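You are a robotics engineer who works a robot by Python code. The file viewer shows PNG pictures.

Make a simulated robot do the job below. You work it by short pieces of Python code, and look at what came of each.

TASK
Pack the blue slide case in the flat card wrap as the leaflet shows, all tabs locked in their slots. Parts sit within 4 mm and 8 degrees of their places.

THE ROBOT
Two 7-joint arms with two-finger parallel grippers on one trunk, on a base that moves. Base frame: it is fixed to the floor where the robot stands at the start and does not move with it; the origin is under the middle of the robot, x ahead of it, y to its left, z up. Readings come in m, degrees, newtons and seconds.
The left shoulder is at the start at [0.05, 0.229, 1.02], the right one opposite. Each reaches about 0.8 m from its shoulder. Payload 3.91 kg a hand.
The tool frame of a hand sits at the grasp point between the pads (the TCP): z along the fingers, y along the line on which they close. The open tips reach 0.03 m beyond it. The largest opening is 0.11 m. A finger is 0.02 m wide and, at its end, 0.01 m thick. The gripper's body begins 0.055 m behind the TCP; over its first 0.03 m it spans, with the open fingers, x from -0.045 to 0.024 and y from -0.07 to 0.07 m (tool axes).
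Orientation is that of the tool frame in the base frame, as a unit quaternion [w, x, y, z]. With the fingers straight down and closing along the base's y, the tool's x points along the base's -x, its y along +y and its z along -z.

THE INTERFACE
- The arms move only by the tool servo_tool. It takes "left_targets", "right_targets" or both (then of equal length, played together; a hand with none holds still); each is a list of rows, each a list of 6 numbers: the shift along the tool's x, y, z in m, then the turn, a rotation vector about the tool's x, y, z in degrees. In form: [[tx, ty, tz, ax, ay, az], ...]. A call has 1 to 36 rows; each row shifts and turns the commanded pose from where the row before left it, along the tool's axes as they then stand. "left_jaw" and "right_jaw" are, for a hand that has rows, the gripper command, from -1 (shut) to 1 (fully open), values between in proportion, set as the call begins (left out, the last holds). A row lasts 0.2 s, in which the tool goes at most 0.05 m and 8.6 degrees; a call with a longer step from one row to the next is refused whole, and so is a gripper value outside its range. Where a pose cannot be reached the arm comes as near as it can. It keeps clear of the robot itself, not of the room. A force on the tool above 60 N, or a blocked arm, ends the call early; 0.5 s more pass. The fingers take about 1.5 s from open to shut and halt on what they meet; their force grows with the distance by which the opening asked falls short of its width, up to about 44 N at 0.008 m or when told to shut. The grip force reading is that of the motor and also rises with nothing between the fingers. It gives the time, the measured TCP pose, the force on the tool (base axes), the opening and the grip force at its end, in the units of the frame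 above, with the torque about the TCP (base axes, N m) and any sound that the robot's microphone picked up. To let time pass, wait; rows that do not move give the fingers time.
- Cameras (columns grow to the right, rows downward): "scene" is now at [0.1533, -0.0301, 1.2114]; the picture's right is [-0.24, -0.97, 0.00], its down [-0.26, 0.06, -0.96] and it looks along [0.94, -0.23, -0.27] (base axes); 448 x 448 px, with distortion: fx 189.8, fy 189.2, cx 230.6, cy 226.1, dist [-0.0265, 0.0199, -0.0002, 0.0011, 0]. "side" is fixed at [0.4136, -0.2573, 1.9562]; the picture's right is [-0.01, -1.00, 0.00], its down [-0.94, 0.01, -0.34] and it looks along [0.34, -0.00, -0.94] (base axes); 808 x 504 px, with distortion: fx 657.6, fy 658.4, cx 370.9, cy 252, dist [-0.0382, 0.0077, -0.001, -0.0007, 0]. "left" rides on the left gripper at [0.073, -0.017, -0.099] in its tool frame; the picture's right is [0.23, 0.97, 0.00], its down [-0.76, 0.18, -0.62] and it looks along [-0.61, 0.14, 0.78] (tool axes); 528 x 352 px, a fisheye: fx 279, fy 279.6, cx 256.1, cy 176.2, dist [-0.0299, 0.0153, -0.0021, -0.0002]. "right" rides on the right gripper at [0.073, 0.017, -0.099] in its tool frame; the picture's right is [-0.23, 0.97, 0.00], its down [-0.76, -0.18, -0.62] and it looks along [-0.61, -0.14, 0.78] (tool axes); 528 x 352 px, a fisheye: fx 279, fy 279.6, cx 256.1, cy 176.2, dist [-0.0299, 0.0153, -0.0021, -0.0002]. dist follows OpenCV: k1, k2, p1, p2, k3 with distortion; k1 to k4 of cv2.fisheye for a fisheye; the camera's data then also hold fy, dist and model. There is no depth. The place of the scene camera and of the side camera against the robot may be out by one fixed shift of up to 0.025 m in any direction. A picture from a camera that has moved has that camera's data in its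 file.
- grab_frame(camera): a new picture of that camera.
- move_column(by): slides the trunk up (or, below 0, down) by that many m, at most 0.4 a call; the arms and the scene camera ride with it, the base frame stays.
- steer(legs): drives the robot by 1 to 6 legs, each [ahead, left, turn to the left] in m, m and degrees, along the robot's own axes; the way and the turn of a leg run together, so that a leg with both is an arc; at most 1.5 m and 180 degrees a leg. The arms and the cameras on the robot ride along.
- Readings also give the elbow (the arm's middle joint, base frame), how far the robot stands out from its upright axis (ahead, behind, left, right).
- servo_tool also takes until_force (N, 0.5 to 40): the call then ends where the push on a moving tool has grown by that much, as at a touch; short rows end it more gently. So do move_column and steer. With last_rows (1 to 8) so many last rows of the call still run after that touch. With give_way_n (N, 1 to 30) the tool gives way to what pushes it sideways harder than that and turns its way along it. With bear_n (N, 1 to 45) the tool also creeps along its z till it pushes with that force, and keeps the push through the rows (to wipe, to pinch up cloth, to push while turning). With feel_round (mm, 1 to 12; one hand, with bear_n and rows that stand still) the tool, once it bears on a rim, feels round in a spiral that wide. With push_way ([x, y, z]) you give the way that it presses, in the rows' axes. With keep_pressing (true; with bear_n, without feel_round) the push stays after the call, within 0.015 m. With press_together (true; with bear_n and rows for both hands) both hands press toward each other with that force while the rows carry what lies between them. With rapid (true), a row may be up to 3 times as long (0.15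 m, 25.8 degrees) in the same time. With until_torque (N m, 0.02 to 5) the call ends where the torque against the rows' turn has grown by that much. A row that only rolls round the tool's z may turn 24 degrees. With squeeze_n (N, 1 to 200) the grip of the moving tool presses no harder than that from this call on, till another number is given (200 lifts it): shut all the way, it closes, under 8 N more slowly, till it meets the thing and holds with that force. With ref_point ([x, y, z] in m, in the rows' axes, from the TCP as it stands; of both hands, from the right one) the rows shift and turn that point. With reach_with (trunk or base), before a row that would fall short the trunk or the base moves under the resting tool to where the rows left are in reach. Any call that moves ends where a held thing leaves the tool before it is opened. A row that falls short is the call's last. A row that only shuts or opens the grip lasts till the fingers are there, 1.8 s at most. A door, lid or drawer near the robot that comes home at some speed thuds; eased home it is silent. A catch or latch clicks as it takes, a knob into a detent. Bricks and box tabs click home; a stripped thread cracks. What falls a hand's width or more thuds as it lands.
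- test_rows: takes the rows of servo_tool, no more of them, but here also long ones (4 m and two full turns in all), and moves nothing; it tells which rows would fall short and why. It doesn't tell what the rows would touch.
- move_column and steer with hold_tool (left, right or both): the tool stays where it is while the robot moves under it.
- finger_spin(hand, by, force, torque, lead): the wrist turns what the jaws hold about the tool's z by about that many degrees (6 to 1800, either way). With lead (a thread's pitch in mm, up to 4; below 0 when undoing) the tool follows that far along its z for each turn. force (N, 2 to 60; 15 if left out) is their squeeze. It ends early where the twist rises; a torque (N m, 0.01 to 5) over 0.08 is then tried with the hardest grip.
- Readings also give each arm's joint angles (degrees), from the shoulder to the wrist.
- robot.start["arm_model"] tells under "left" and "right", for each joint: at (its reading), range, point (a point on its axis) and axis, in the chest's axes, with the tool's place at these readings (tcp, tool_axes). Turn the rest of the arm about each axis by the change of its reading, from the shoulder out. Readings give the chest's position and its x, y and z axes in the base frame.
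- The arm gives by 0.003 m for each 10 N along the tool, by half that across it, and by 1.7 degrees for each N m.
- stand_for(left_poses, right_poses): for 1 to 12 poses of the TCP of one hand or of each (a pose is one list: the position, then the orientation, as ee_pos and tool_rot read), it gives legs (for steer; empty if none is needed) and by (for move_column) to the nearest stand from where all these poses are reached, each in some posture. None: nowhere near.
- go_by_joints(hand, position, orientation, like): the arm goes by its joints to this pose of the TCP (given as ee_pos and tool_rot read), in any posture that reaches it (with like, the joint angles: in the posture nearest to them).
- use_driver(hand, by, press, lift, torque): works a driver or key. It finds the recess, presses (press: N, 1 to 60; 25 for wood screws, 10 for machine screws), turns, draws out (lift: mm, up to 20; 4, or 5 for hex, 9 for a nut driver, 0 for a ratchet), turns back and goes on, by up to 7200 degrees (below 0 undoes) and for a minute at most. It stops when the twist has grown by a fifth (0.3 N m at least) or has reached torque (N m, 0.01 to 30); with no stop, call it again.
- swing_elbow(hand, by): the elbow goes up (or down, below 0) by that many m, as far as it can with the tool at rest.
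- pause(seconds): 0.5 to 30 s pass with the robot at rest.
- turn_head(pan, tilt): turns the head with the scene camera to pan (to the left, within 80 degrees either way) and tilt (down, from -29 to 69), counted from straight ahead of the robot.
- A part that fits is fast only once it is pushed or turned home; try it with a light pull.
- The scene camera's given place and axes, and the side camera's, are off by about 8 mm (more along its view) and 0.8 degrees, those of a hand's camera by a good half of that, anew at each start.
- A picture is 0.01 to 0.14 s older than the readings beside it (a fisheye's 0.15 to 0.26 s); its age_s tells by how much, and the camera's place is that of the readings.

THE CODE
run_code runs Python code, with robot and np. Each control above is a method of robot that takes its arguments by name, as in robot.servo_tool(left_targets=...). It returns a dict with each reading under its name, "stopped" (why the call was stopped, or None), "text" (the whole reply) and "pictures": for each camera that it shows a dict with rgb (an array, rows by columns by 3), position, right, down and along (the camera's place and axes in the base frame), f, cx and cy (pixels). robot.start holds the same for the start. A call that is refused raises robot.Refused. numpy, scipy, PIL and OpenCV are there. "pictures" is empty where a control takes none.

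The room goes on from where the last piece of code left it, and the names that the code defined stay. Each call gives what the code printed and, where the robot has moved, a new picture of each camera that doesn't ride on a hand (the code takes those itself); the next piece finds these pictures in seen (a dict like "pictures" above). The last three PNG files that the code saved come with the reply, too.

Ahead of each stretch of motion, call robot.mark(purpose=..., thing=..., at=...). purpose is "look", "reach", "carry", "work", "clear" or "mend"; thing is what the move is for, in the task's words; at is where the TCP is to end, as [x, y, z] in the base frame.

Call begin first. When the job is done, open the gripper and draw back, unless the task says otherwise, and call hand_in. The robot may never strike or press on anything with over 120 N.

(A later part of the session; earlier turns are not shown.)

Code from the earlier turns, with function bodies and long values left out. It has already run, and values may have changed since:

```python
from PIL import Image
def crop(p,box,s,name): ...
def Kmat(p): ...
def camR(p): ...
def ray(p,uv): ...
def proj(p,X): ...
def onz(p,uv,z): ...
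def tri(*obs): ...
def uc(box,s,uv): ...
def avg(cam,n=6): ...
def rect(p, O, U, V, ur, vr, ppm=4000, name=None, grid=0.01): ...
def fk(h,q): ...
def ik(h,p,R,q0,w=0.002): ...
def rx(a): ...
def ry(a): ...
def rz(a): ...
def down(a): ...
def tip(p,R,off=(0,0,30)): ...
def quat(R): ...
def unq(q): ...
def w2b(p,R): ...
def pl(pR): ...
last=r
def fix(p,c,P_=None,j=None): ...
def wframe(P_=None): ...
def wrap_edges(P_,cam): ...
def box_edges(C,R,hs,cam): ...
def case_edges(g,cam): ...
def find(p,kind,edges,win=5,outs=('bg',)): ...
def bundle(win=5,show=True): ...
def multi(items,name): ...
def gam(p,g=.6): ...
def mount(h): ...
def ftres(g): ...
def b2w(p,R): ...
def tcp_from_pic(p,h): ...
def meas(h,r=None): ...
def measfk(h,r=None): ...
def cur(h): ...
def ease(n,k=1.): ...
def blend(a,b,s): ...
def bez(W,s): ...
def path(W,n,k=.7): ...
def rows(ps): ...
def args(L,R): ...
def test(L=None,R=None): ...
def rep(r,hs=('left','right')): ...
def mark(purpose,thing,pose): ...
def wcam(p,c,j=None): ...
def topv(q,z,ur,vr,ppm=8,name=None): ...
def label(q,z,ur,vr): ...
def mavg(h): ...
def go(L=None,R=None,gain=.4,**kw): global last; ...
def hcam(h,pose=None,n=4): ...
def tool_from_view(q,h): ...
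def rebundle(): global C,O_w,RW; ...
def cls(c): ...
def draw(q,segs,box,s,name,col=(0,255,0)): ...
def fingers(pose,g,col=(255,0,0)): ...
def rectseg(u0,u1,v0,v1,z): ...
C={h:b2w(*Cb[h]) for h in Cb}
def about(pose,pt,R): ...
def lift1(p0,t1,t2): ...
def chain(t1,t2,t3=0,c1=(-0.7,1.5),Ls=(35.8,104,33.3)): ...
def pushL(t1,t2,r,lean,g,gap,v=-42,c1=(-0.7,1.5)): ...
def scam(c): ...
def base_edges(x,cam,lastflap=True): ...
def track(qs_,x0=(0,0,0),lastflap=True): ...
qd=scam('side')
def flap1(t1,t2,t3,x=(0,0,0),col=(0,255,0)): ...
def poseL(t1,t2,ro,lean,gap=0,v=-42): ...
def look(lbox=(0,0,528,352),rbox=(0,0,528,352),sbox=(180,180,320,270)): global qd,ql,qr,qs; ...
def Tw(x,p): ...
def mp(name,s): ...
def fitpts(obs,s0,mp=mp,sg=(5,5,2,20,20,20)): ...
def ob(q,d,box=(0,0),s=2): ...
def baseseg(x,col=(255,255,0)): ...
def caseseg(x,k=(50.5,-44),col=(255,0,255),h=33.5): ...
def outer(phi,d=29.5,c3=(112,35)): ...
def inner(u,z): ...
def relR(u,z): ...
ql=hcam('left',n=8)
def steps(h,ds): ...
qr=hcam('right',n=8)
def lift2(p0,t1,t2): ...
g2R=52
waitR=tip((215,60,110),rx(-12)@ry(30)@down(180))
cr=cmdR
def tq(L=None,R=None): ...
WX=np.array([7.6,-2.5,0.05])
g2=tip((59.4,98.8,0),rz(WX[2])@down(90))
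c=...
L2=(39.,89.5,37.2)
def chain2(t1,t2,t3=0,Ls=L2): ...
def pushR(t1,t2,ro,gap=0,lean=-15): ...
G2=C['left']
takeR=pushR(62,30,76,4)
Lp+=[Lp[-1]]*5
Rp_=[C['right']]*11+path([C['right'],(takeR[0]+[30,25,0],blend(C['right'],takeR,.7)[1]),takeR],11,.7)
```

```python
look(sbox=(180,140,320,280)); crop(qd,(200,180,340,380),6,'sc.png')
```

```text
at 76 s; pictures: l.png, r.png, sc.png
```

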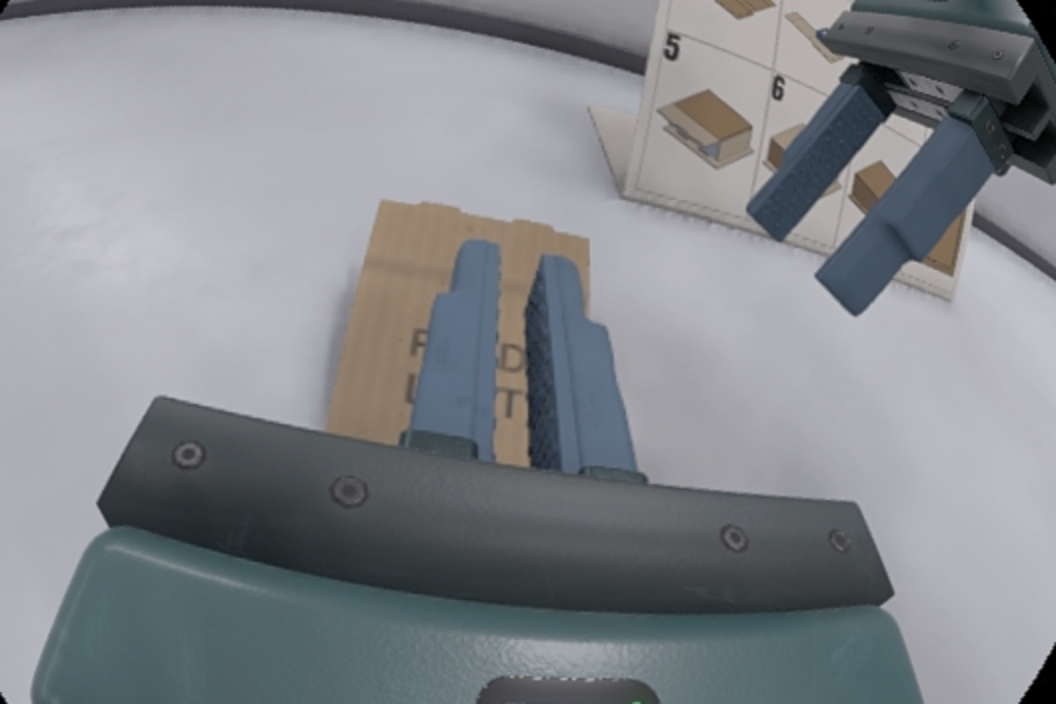

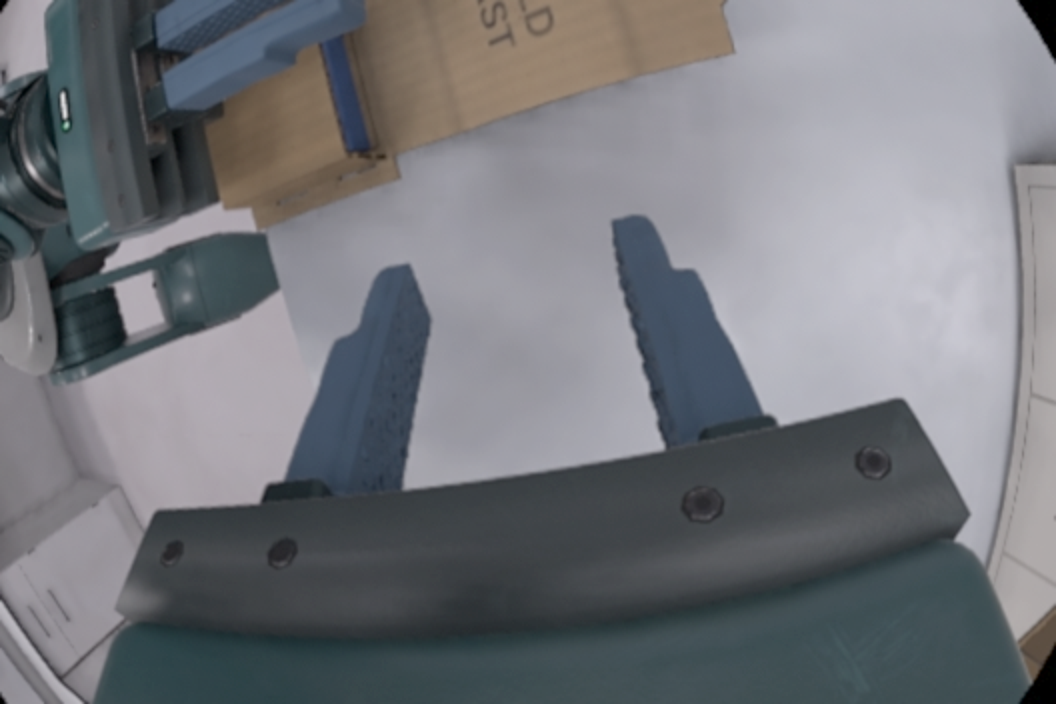

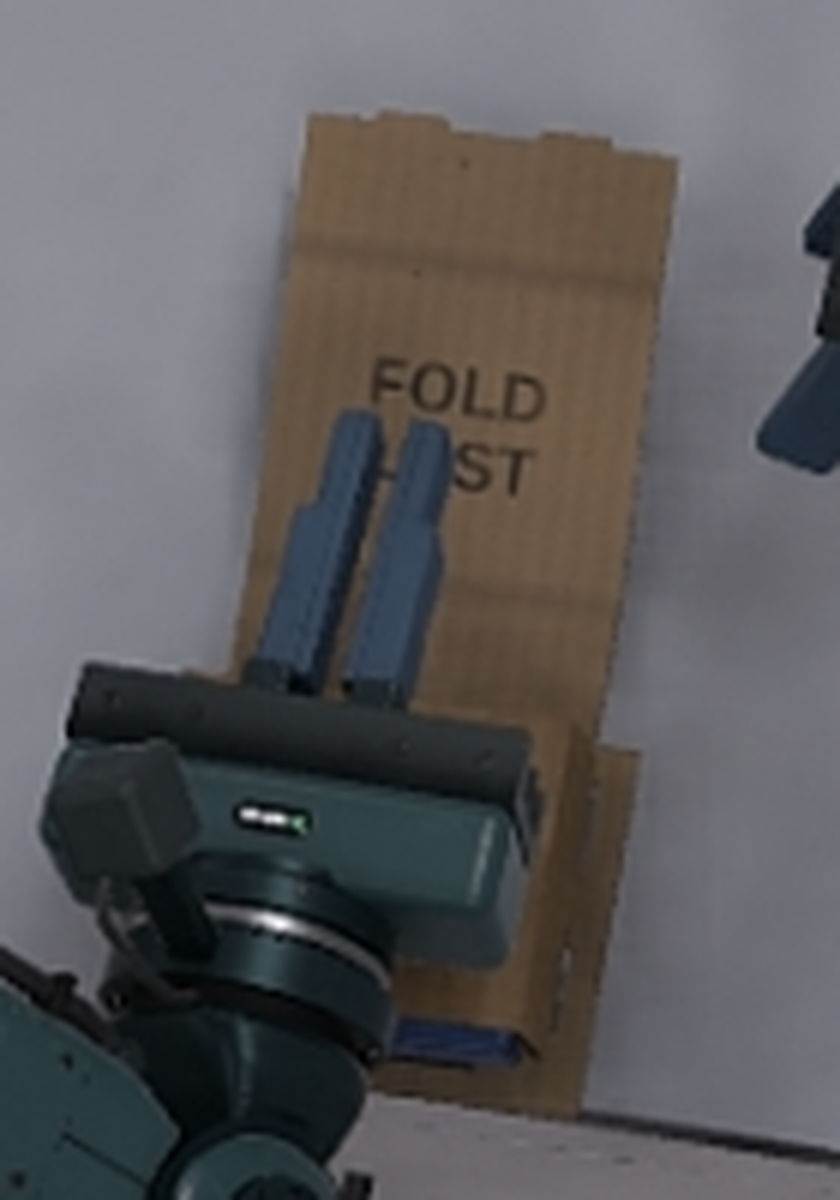

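```python
def mp2(name,s):
    x=s[:3]; ch=chain2(*s[3:6]); a=np.radians(np.cumsum(s[3:6])); sgn=-1 if name.endswith('i') else 1; name=name.rstrip('i')
    no=[np.array([np.sin(t),-np.cos(t)])*1.4*sgn for t in a]
    D={'bFR':(116.1,2.9,2.8),'bNR':(116.1,-99.2,2.8),'bNL':(-.4,-99.2,2.8),'in':(103.7,2.9,2.8)}
    for sfx,u in(('L',0),('R',103.8)):
        for k,p in(('c2',ch[1]+no[1]),('c3',ch[2]+no[1]),('e',ch[3]+no[2])): D[k+sfx]=(u,p[0],p[1])
    return Tw(x,D[name])
st=fitpts(ob(ql,dict(eLi=(380,199),eRi=(590,238)))+ob(qr,dict(eRi=(734,52),bFR=(399,177),bNR=(257,229)))+ob(qd,dict(eLi=(309,114),eRi=(680,158),bFR=(640,750),bNR=(578,1115)),(200,180),6),np.r_[7,-20,2,15,5,0],mp2,(20,20,10,20,20,3))
def flap2(t1,t2,t3,x,col=(0,255,0)):
    ch=chain2(t1,t2,t3); out=[]
    for u in(0,103.8): out+=[(Tw(x,(u,*ch[i])),Tw(x,(u,*ch[i+1])),col) for i in range(3)]
    return out+[(Tw(x,(0,*c)),Tw(x,(103.8,*c)),col) for c in ch]
sg=flap2(*st[3:6],st[:3])+baseseg(st)+caseseg(st)+flap1(88,92,88,st[:3],(0,255,255))
a=draw(qr,sg,(90,0,250,130),5,None); b=draw(qr,[],(90,0,250,130),5,None); Image.fromarray(np.hstack([a,b])).save('r.png')
a=draw(qd,sg,(250,290,320,375),10,None); b=draw(qd,[],(250,290,320,375),10,None); Image.fromarray(np.hstack([a,b])).save('sc.png')
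print(chain2(*st[3:6]))
```

```text
[  7.7 -23.7   1.4   2.5  15.    0.1   0.    0.2  -0.2  -0.4  -0.4  -0.1   0.4   0.1   0.1] res [ 0.5  0.  -0.5  0.  -0.4 -0.2  0.4 -0.  -0.1  0.2  0.4 -0.6  0.  -0.2  0.2 -0.  -0.2  0.9]
[array([1.8, 1.5]), array([40.7639,  3.1779]), array([126.1218,  30.0903]), array([161.5789,  41.3434])]
at 76 s; pictures: r.png, sc.png
```

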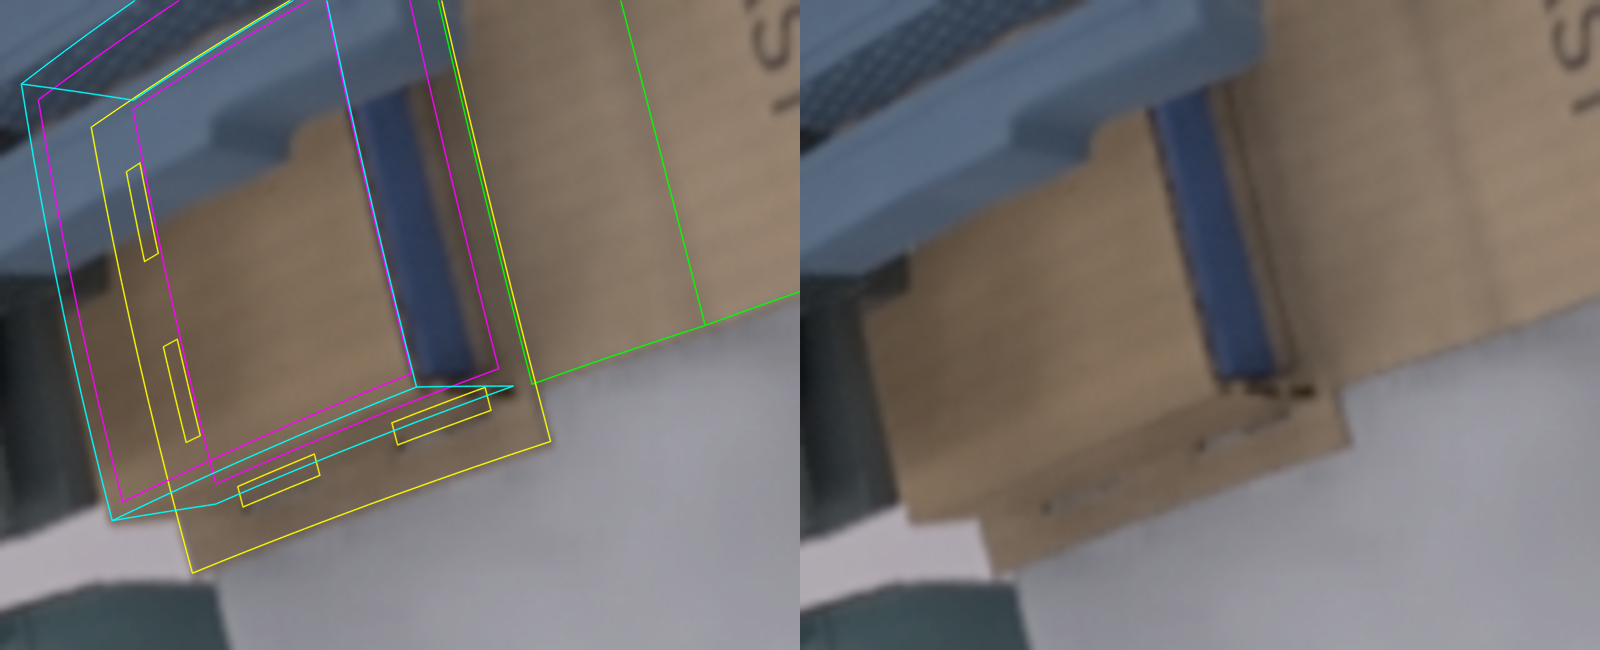

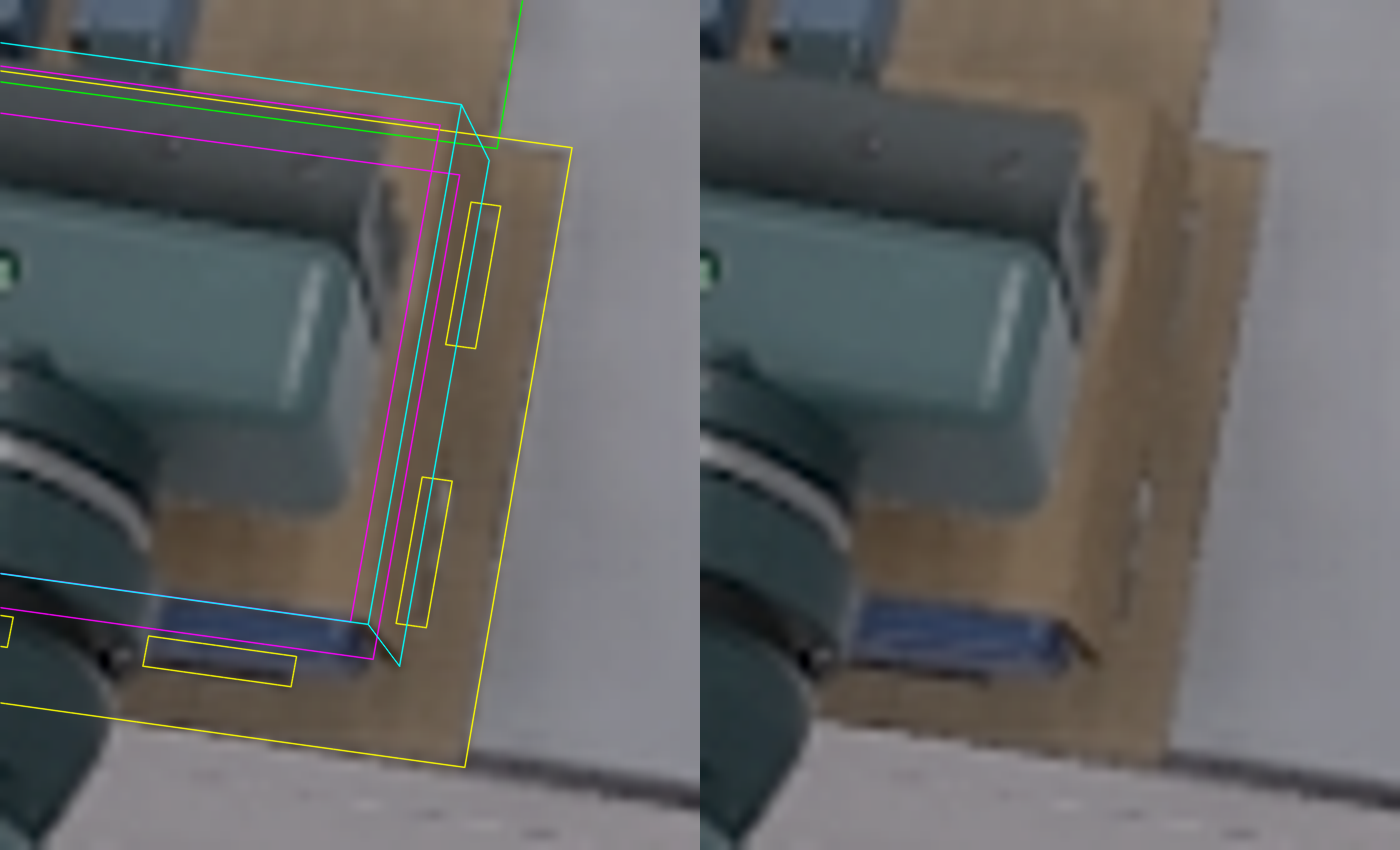

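```python
WX=st[:3].copy(); RZ=rz(WX[2]); gL=28.; g2R=51.7
def handpts(pose,g,body_only=False):
    pts=[]
    if not body_only:
        pts+=[(x,s*(g/2+t),z) for s in(-1,1) for x in(-10,10) for z in np.arange(30,-56,-2.5) for t in(0,10 if z>2 else 15)]
    pts+=[(x,y,z) for x in(-24,24) for y in np.linspace(-72,72,13) for z in(-55,-80,-105)]+[(-45,y,z) for y in(-22,0,22) for z in(-55,-85)]
    pts+=[(73+x,y,-99+z) for x in(-18,18) for y in(-35,35) for z in(-25,8)]
    return pose[0]+np.array(pts,float)@pose[1].T
def boxd(Pw,lo,hi): 
    d=np.maximum(np.array(lo)-Pw,Pw-np.array(hi)); return (np.linalg.norm(np.maximum(d,0),axis=1)+np.minimum(d.max(1),0)).min()
def inw(Pw): return (Pw-[WX[0],WX[1],0])@rz(WX[2])
def flapd(Pw,t1,t2,t3=0):
    Q=inw(Pw); ch=chain2(t1,t2,t3); out=[]
    for c,a,l in zip(ch,np.cumsum([t1,t2,t3]),(39,89.5,40.2)): out.append(boxd((Q-[0,*c])@rx(a),(0,0,-1.5),(103.8,l,1.5)))
    return min(out)
def parcd(Pw): return boxd(inw(Pw),(-3,-89,0),(106,-1,39))
def VL2(lean,v=-68.1,z=38.7): return tip(Tw(WX,(51.85,v,z)),rz(WX[2])@rx(lean)@down(0),(0,-gL/2,30))
print(VL2(35)[1])
preV=VL2(35,-70,47); c=C['left']
Lp=path([c,(np.array([59,-110,125.]),blend(c,preV,.55)[1]),preV],18,.45)
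print([(round(parcd(handpts(p,gL)),1),round(handpts(p,gL)[:,2].min())) for p in Lp])
def sweepR(t1,t2,uQ,rQ,lam,lean,gap=0):
    R=rx(lean)@ry(lam)@down(180); a=t1+t2; c2=np.array([0,*chain2(t1,t2)[1]]); A=rx(a)
    p=c2+A@[uQ,rQ,0]-R@[0,-g2R/2-10,30]
    F=np.array([(x,-g2R/2-t,z) for x in(-10,10) for t in(0,10) for z in np.arange(30,0,-.5)])
    Q=(p+F@R.T-c2)@A; Q=Q[Q[:,0]<=103.8]
    p=p-A[:,2]*(Q[:,2].max()+1.5+gap)
    return Tw(WX,p),rz(WX[2])@R
Rs=RZ@ry(55)@down(180)
ins0=tip(Tw(WX,(118,116,2.5)),Rs,(-10,-g2R/2-10,30)); ins0=(ins0[0]+RZ@[11.5,0,0],Rs)   # upper tip corner 14 mm right of the flap's edge
ins1=(ins0[0]+RZ@[-24,0,0],Rs)
Rp_=path([C['right'],(ins0[0]+[25,-10,45],blend(C['right'],ins0,.7)[1]),(ins0[0]+[0,0,1],Rs)],18,.7)
print([(round(flapd(handpts(p,g2R),2.5,15),1),round(handpts(p,g2R)[:,2].min(),1)) for p in Rp_+[ins1]])
from scipy.interpolate import PchipInterpolator
KT=np.array([[0,6,18,89,71,55,0],[.36,38,36,88,59,55,-13],[.55,60,37,78,56,38,-15],[.8,85,40,56,53,8,-15],[1,90,52,52,52,0,-15]])
fS=PchipInterpolator(KT[:,0],KT[:,1:])
SW=[sweepR(*fS(s)) for s in np.linspace(0,1,19)]
for s,p in zip(np.linspace(0,1,19),SW):
    k=fS(s); print(k.round(),inw(p[0]+p[1]@[0,-g2R/2-10,30]).round(1),'body',flapd(handpts(p,g2R,True),*k[:2]).round(),'all',flapd(handpts(p,g2R),*k[:2]).round(1),'zmin',handpts(p,g2R)[:,2].min().round(1),'left',flapd(handpts(VL2(57),gL),*k[:2]).round())
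test(Lp,Rp_)
tq([c,Lp[9],preV,VL2(35),VL2(57)]+[VL2(57)]*8+[VL2(45,-135,100),VL2(45,-100,40),VL2(45,-65,38)],[C['right'],Rp_[9],ins0,ins0,ins0,ins1]+SW[::3]+[SW[-1],pushR(90,85,50),pushR(90,85,50)])
```

```text
[[ 0.9997  0.0206 -0.0145]
 [ 0.0252 -0.8189  0.5734]
 [ 0.     -0.5736 -0.8192]]
[(np.float64(23.2), 62), (np.float64(25.3), 64), (np.float64(27.9), 67), (np.float64(30.9), 70), (np.float64(34.3), 73), (np.float64(38.1), 77), (np.float64(39.0), 78), (np.float64(36.0), 75), (np.float64(32.5), 71), (np.float64(28.4), 67), (np.float64(24.0), 63), (np.float64(19.1), 58), (np.float64(14.0), 53), (np.float64(8.8), 48), (np.float64(4.2), 43), (np.float64(4.5), 38), (np.float64(0.8), 33), (np.float64(2.2), 29), (np.float64(3.9), 25)]
[(np.float64(81.0), np.float64(94.1)), (np.float64(78.6), np.float64(91.7)), (np.float64(75.1), np.float64(88.2)), (np.float64(70.7), np.float64(83.7)), (np.float64(65.5), np.float64(78.3)), (np.float64(59.8), np.float64(72.2)), (np.float64(53.7), np.float64(65.6)), (np.float64(47.7), np.float64(58.7)), (np.float64(42.0), np.float64(51.7)), (np.float64(37.2), np.float64(44.7)), (np.float64(33.3), np.float64(37.9)), (np.float64(29.5), np.float64(31.4)), (np.float64(26.9), np.float64(25.4)), (np.float64(25.3), np.float64(19.9)), (np.float64(21.6), np.float64(15.1)), (np.float64(19.1), np.float64(11.0)), (np.float64(17.1), np.float64(7.7)), (np.float64(15.7), np.float64(5.2)), (np.float64(15.2), np.float64(3.5)), (np.float64(0.5), np.float64(2.5))]
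[ 6. 18. 89. 71. 55.  0.] [ 89.  114.4  14.3] body 47.0 all 0.0 zmin 6.1 left 78.0
[10. 22. 89. 69. 55. -3.] [ 89.  108.8  28.3] body 44.0 all 0.0 zmin 16.6 left 78.0
[15. 26. 89. 66. 55. -5.] [ 88.9 101.   41.7] body 42.0 all 0.0 zmin 26.8 left 78.0
[19. 29. 89. 64. 55. -8.] [88.8 91.4 53.8] body 41.0 all 0.0 zmin 36.1 left 78.0
[ 24.  32.  89.  63.  55. -10.] [88.6 80.5 64.1] body 41.0 all 0.1 zmin 44.0 left 78.0
[ 30.  34.  88.  61.  55. -11.] [88.4 68.8 72.6] body 40.0 all 0.1 zmin 50.5 left 78.0
[ 35.  36.  88.  60.  55. -13.] [88.1 57.  79. ] body 40.0 all 0.1 zmin 55.4 left 78.0
[ 41.  36.  87.  58.  54. -13.] [87.5 45.6 83.8] body 39.0 all 0.0 zmin 59.2 left 77.0
[ 48.  36.  85.  57.  50. -14.] [85.  36.6 87.2] body 31.0 all 0.0 zmin 62.2 left 77.0
[ 54.  37.  81.  57.  44. -15.] [81.4 26.9 89.9] body 21.0 all 0.0 zmin 64.9 left 77.0
[ 61.  37.  78.  56.  37. -15.] [77.6 17.3 91.4] body 17.0 all -0.0 zmin 67.0 left 77.0
[ 67.  37.  73.  55.  31. -15.] [72.8  7.  91.8] body 22.0 all -0.0 zmin 68.3 left 73.0
[ 74.  38.  67.  54.  23. -15.] [66.9 -3.8 90.9] body 23.0 all -0.0 zmin 68.6 left 66.0
[ 80.  39.  61.  54.  15. -15.] [ 61.2 -13.7  88.7] body 28.0 all -0.0 zmin 67.6 left 57.0
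[ 84.  40.  57.  53.  10. -15.] [ 57.  -21.1  86.1] body 37.0 all -0.0 zmin 66.0 left 43.0
[ 86.  41.  55.  53.   6. -15.] [ 55.  -25.8  83.8] body 44.0 all -0.0 zmin 64.3 left 34.0
[ 88.  44.  53.  52.   3. -15.] [ 53.5 -30.5  80.8] body 51.0 all -0.0 zmin 61.7 left 23.0
[ 89.  48.  52.  52.   1. -15.] [ 52.4 -34.9  77.2] body 58.0 all -0.0 zmin 58.5 left 15.0
[ 90.  52.  52.  52.   0. -15.] [ 52.  -38.3  73.7] body 64.0 all -0.0 zmin 55.1 left 14.0
left_targets 18 max step 0.0107 6.9
right_targets 18 max step 0.0097 3.0
every row is in reach
    left hand would fall short: row 13 (row 13: the arm would meet the robot's body; short by 0.024 m and 3.0 degrees; another posture of the arm reaches the last pose; with reach_with the robot looks for a place from which the rows are in reach)
at 76 s; pictures: scene, side
```

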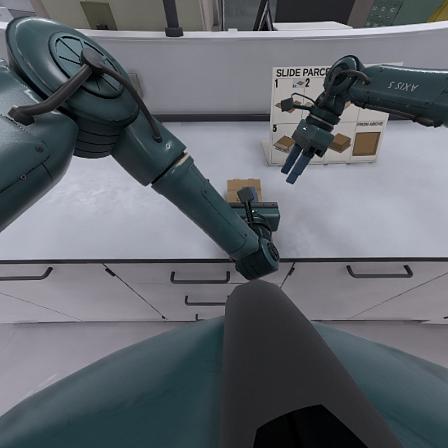

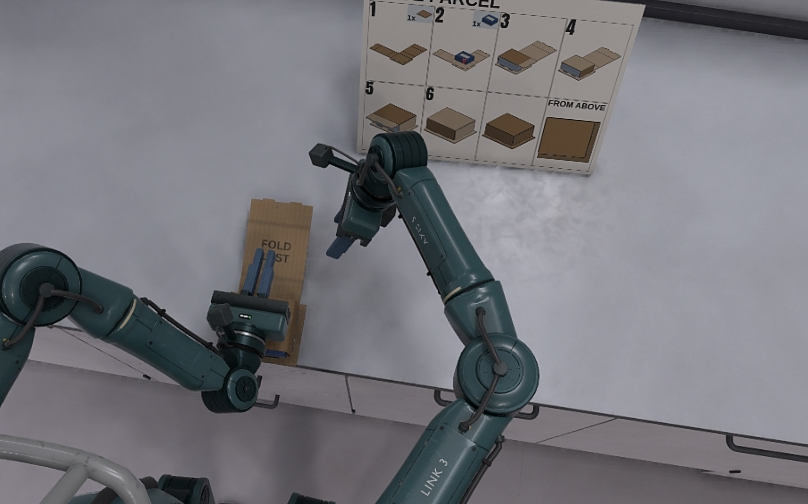

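```python
c=C['left']; preV=VL2(35,-69,45)
Lp=path([c,(np.array([59,-70,120.]),blend(c,preV,.4)[1]),(preV[0]+[0,-14,25],blend(c,preV,.9)[1]),preV],19,.35)
print([round(float(parcd(handpts(p,gL))),1) for p in Lp]); test(Lp)
mark("mend","parcel with the blue slide case",VL2(35))
go(Lp,left_jaw=2*gL/110-1,squeeze_n=200,gain=.8)
look()
```

```text
[23.2, 25.9, 28.8, 31.9, 35.3, 38.9, 35.9, 32.0, 27.8, 23.2, 18.5, 13.8, 9.2, 5.3, 6.6, 3.6, 3.1, 3.9, 3.8, 2.9]
left_targets 19 max step 0.0108 7.4
every row is in reach
t 80.6 stopped None
  left tcp [  61.4 -119.8   61.7] err [-0.6  0.2  0.2  0.  -0.   0.2] F [-0.23  0.16 -0.2 ] T [0.04 0.03 0.02] gap 0.0284 grip 0.0 q [109.2, -9.1, -124.2, 116.0, -119.1, 70.8, 45.8]
  right tcp [173.5  73.1 132.8] err None F [ 0.34  0.37 -0.2 ] T [-0.01  0.02 -0.03] gap 0.0517 grip 0.0 q [90.0, 30.7, -93.9, 62.8, -63.3, 85.6, -56.5]
at 81 s; pictures: scene, side, l.png, r.png, sc.png
```

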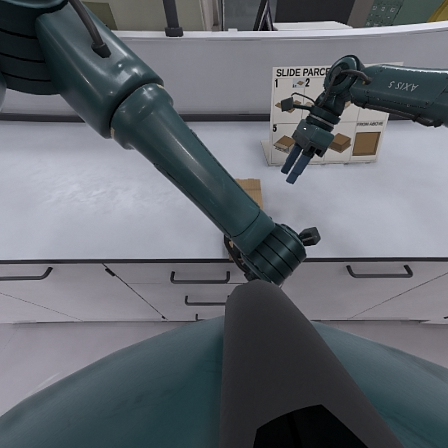

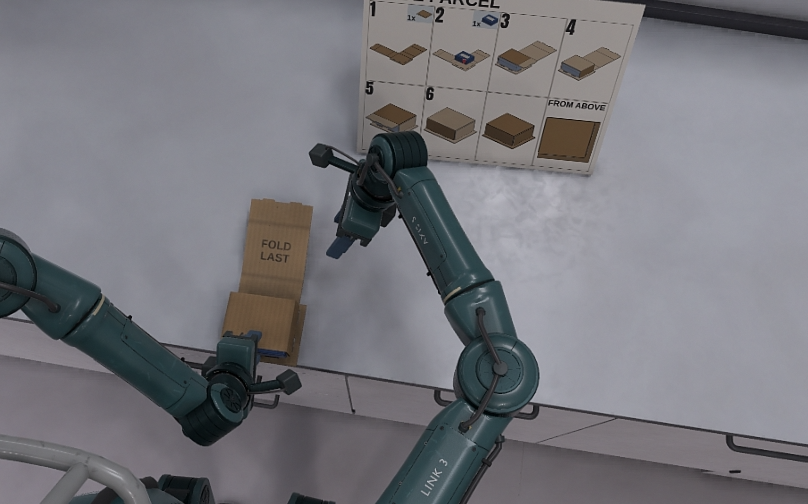

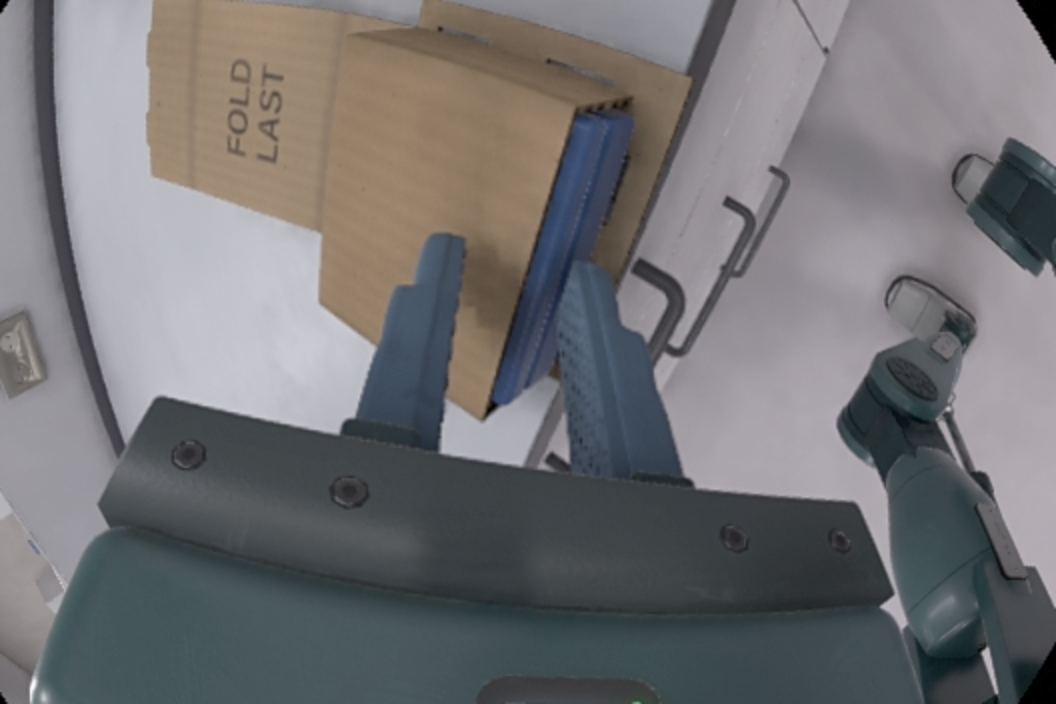

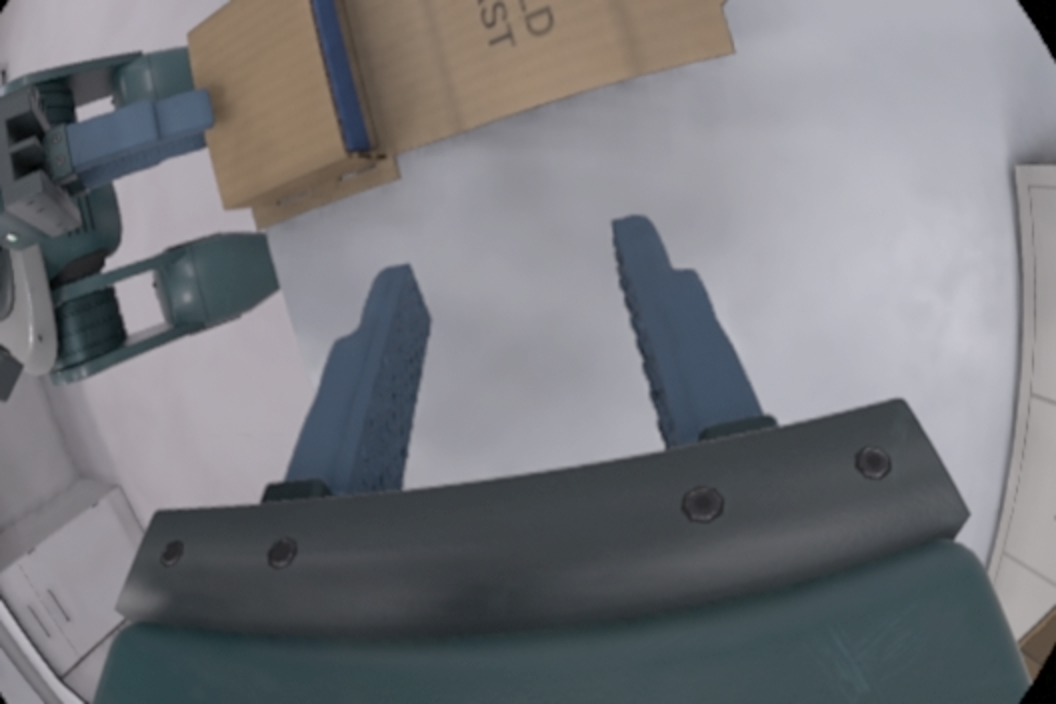

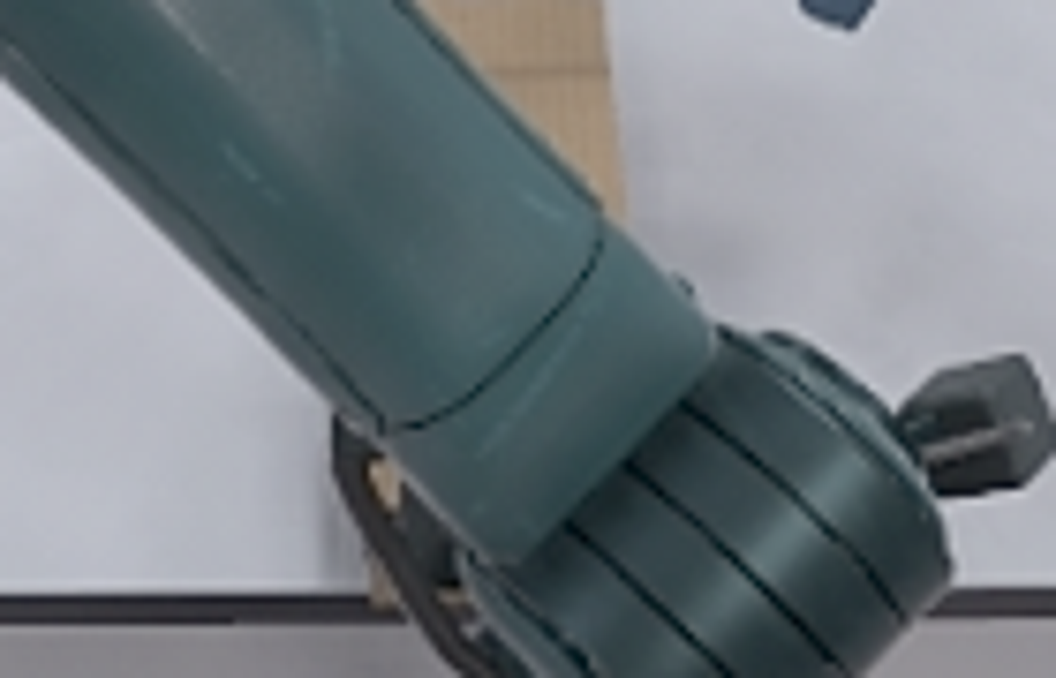

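```python
def mp3(name,s):
    D={'sFR':(103.4,-1,38.7),'sNR':(103.4,-84.9,38.7),'sFL':(-2.8,-1,38.7),'sNL':(-2.8,-84.9,38.7)}
    return Tw(s[:3],D[name]) if name in D else mp2(name,s)
st=fitpts(ob(ql,dict(bNR=(692,77),sFR=(349,34),sNR=(575,108),sFL=(318,301),sNL=(483,421),eLi=(152,176)))+ob(qr,dict(eRi=(734,52),bFR=(399,177),bNR=(257,229),sNR=(224,209),sNL=(187,34))),st,mp3,(20,20,10,20,20,3))
def inwcam(q,x,off=(0,0,0)):
    q=dict(q); R=rz(x[2]); q['position']=R.T@(q['position']+np.array(off)/1000-np.array([x[0],x[1],0])/1000)
    for k in('right','down','along'): q[k]=R.T@q[k]
    return q
q=inwcam(ql,st)
a=topv(q,2.8,(-10,125),(-110,-70),9); b=topv(q,32.5,(-10,125),(-110,-70),9); c_=topv(inwcam(qr,st),2.8,(-10,125),(-25,15),9)
Image.fromarray(np.vstack([a,b,c_])).save('top.png')
WX=st[:3].copy(); print(inw(C['left'][0]+C['left'][1]@[0,14.2,30]),inw(C['left'][0]+C['left'][1]@[0,-14.2,30]))
```

```text
[  7.  -23.3   1.3   6.8   9.8   0.    1.   -0.1   1.   -1.    0.1   0.3] res [-0.3  1.4 -1.1 -1.   0.5 -1.7  0.9  1.1 -0.3  0.1 -0.  -0.2 -0.1 -0.1  0.3 -0.1 -0.1 -0.2 -0.2  0.8 -0.1 -1.3]
[ 52.3205 -92.1661  28.956 ] [ 52.1989 -68.9087  45.2544]
at 81 s; pictures: top.png
```

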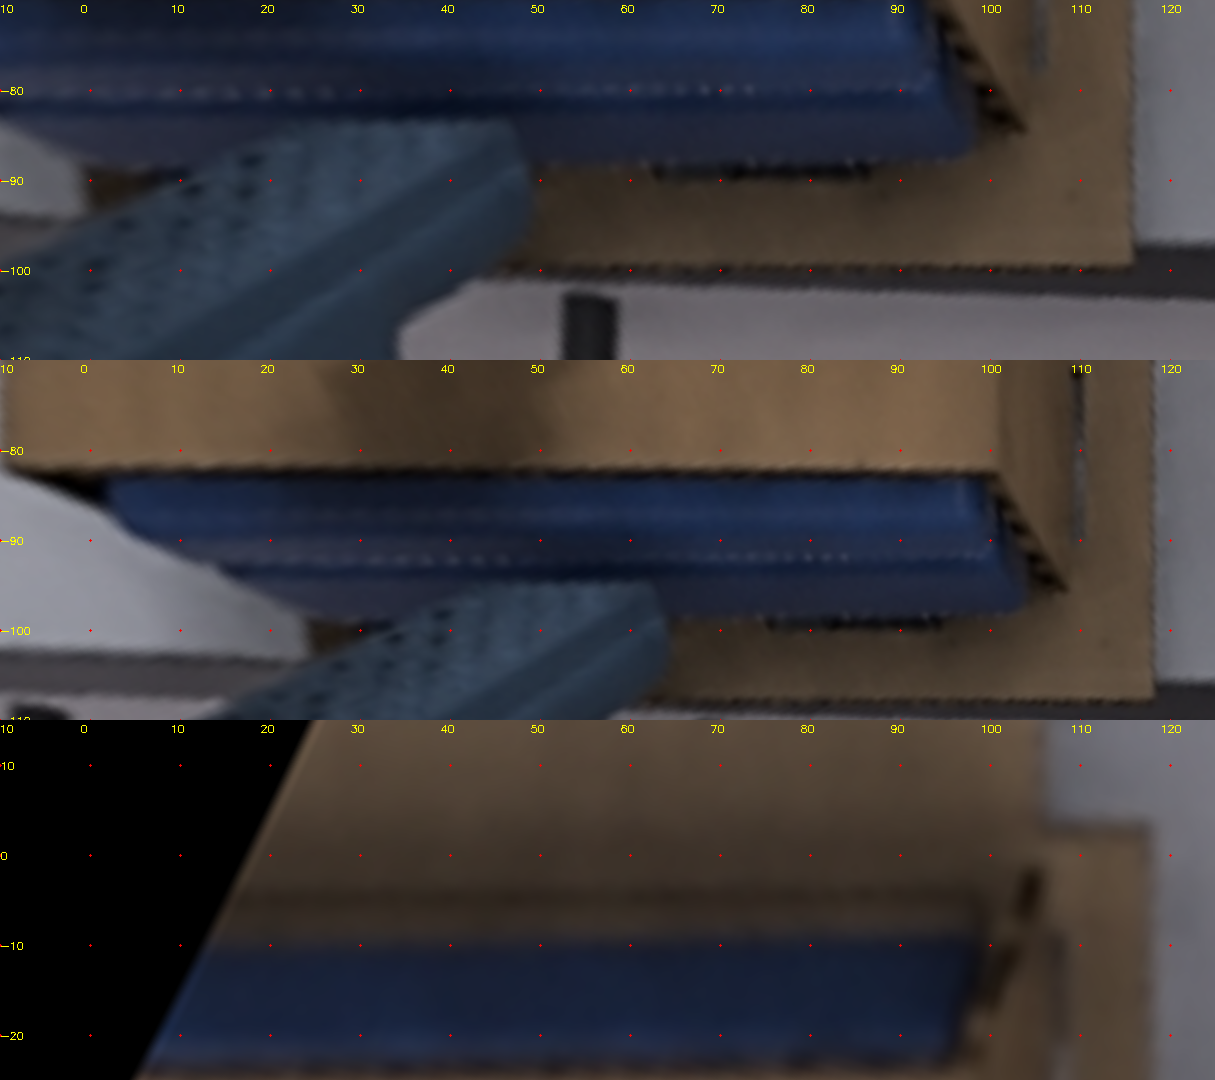

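```python
gL=28.4
Lp=steps('left',[(0,0,-3),(0,0,-6),(0,0,-8),(0,0,-9),(0,2,-9),(-.1,5,-9),(-.2,8,-9),(-.2,8,-9),(-.2,8,-9)])
mark("mend","parcel with the blue slide case",Lp[-1])
go(Lp,gain=1); cmdL=Lp[-1]
look(); 
```

```text
t 82.5 stopped None
  left tcp [  61.5 -112.8   54.9] err [ 0.2 -0.9  2.3  0.2 -0.1 -0.1] F [ 0.1  -1.77  3.45] T [ 0.08 -0.03 -0.03] gap 0.0285 grip 0.2 q [108.2, -9.0, -125.2, 114.6, -120.2, 69.9, 45.2]
  right tcp [173.6  72.8 133. ] err None F [-0.27 -0.34  0.07] T [-0.03  0.06 -0.02] gap 0.0517 grip 0.1 q [90.0, 30.7, -93.9, 62.8, -63.3, 85.6, -56.5]
  >> left_mean force: [-1.76, 0.22, 3.45]
  >> right_mean force: [-0.29, 0.33, 0.07]
at 83 s; pictures: scene, side, l.png, r.png, sc.png
```

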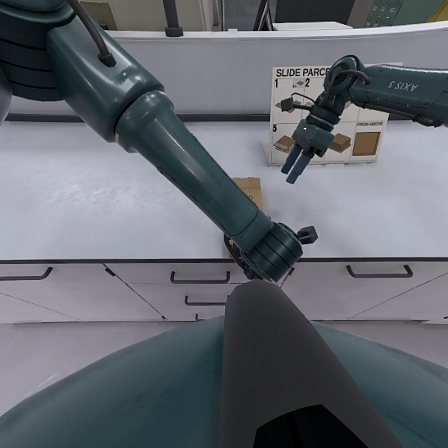

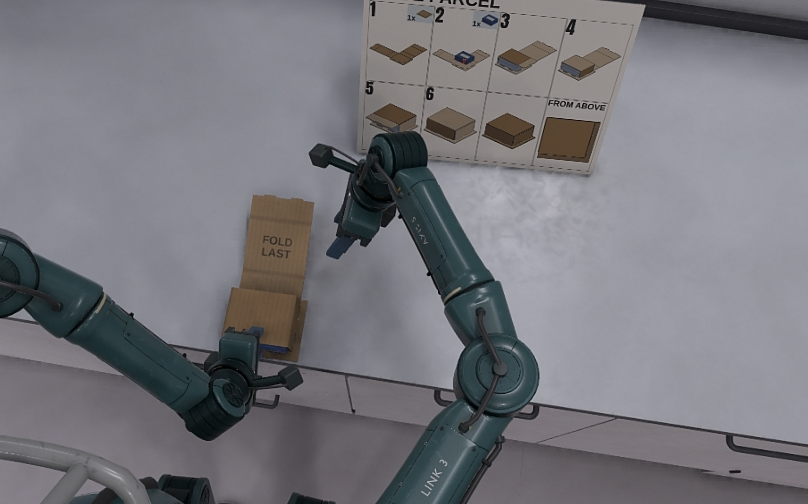

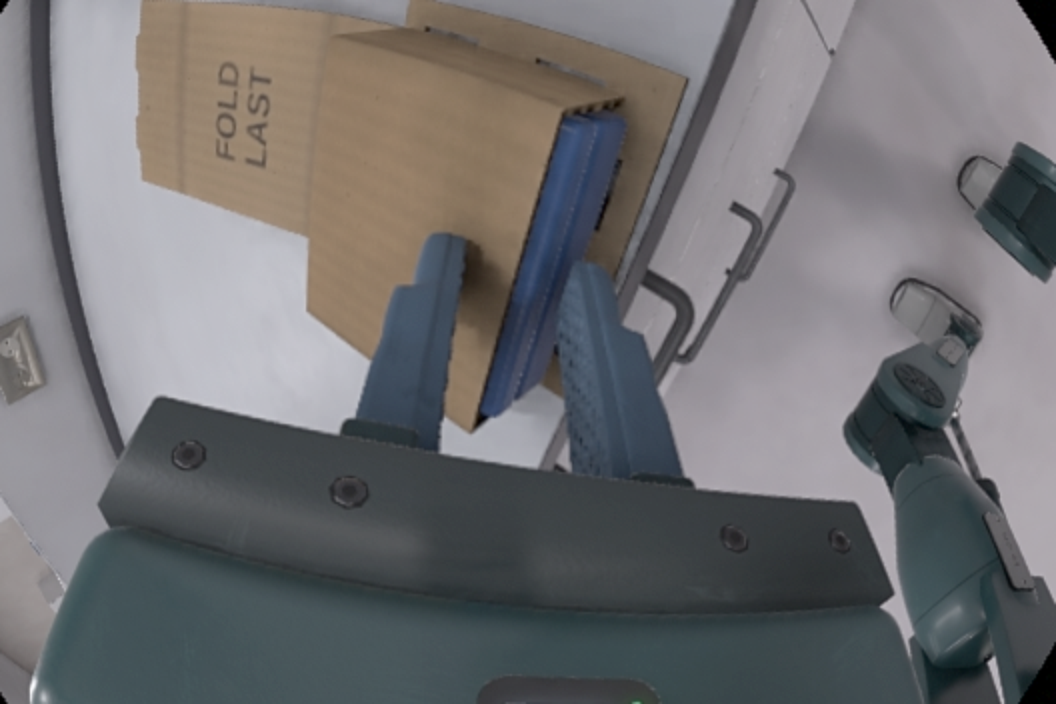

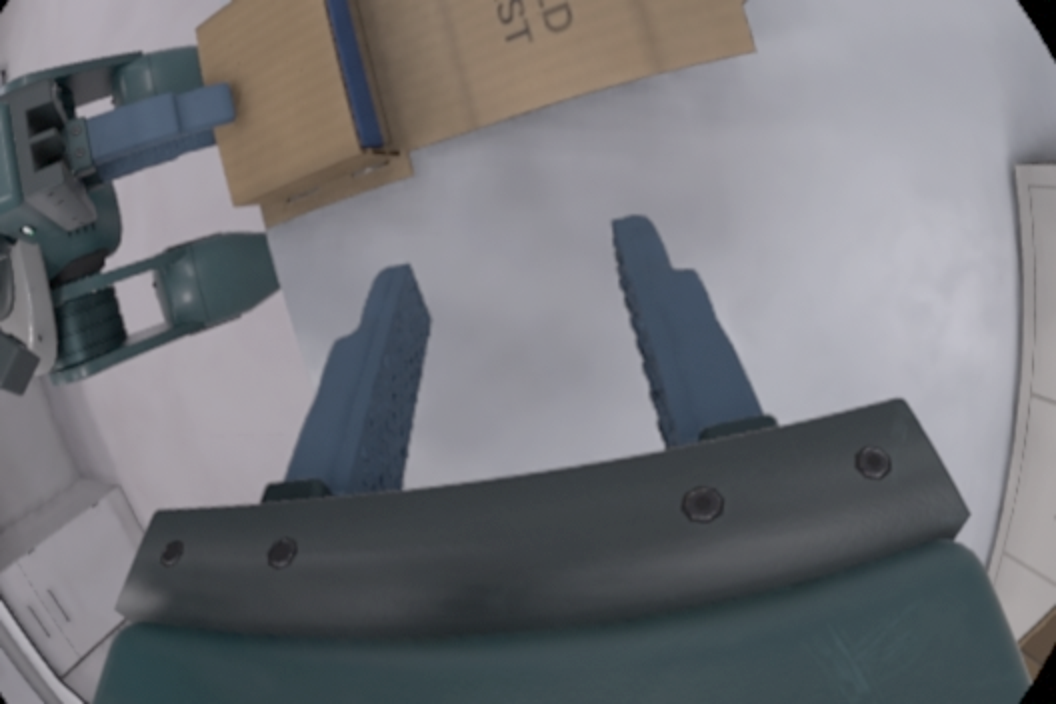

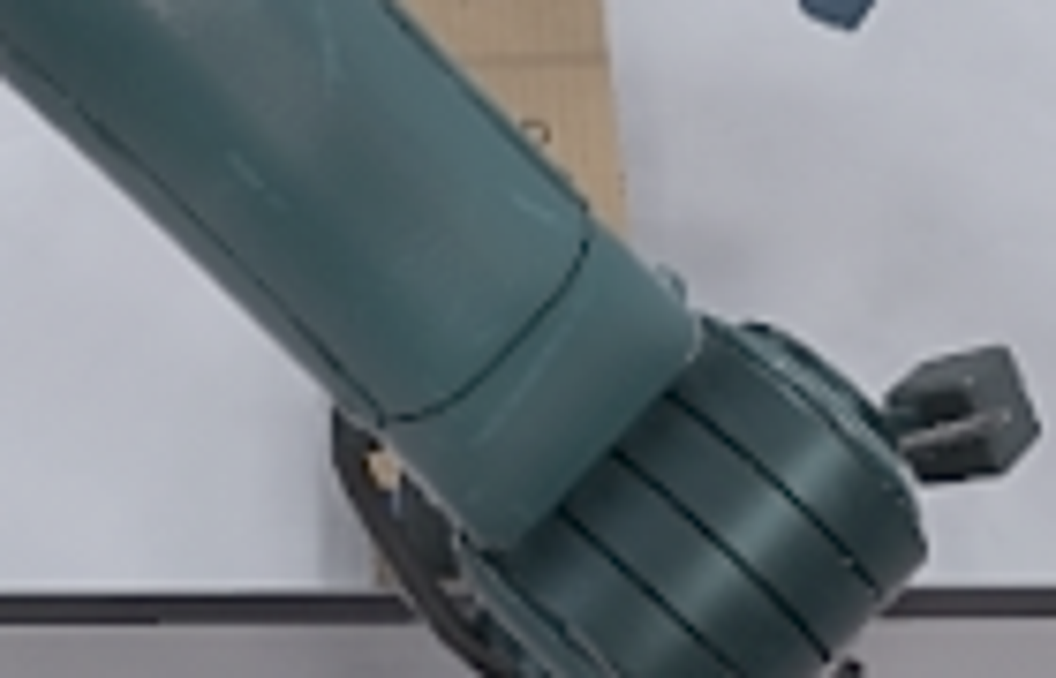

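```python
WX=np.array([6.8,-3.3,1.3]); RZ=rz(WX[2])
Uc=cmdL[0]+cmdL[1]@[0,-gL/2,30]
def rock(s,d,ang):
    p=about(cmdL,Uc,RZ@rx(ang*s)@RZ.T); return p[0]+np.array(d,float),p[1]
n=16
Lp=[cmdL]+[rock(s,(0,13*min(1,s*1.6),-1.5*min(1,3*s)),23) for s in ease(10,.7)]; Lp+=[Lp[-1]]*(n-10)
Rs=RZ@ry(55)@down(180)
def insR(du,z=2.5):
    p=tip(Tw(WX,(103.8+du+11.5,116,z)),Rs,(-10,-g2R/2-10,30)); return p
ins0=insR(14,4)
Rp_=path([C['right'],(ins0[0]+[25,-10,45],blend(C['right'],ins0,.7)[1]),ins0],n,.7)
print([round(float(flapd(handpts(p,g2R),2.5,15)),1) for p in Rp_])
SW=[sweepR(*fS(s)) for s in np.linspace(0,1,19)]
t1=robot.test_rows(**args(Lp,Rp_))['text']; t2=robot.test_rows(**args([cmdL]+[Lp[-1]]*22,[C['right'],Rp_[8],ins0,insR(-10)]+SW))['text']; print(t1,t2)
if t1==t2=='every row is in reach':
    mark("mend","blue slide case in the card wrap",Lp[-1])
    go(Lp,Rp_,gain=1); cmdL=Lp[-1]
    look()
```

```text
[86.1, 83.1, 78.6, 72.8, 66.1, 58.8, 51.3, 44.0, 37.5, 32.7, 28.6, 25.7, 23.3, 19.8, 17.4, 15.6, 14.8]
right hand would fall short: row 15 (row 15: the arm is stretched; short by 0.003 m and 1.0 degrees; the last pose is in reach with the trunk moved by -0.05 m; with reach_with the robot looks for a place from which the rows are in reach) right hand would fall short: row 2, 3 (row 2: the arm is stretched; short by 0.009 m and 2.0 degrees; another posture of the arm reaches the last pose; with reach_with the robot looks for a place from which the rows are in reach)
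at 83 s; pictures: scene, side
```

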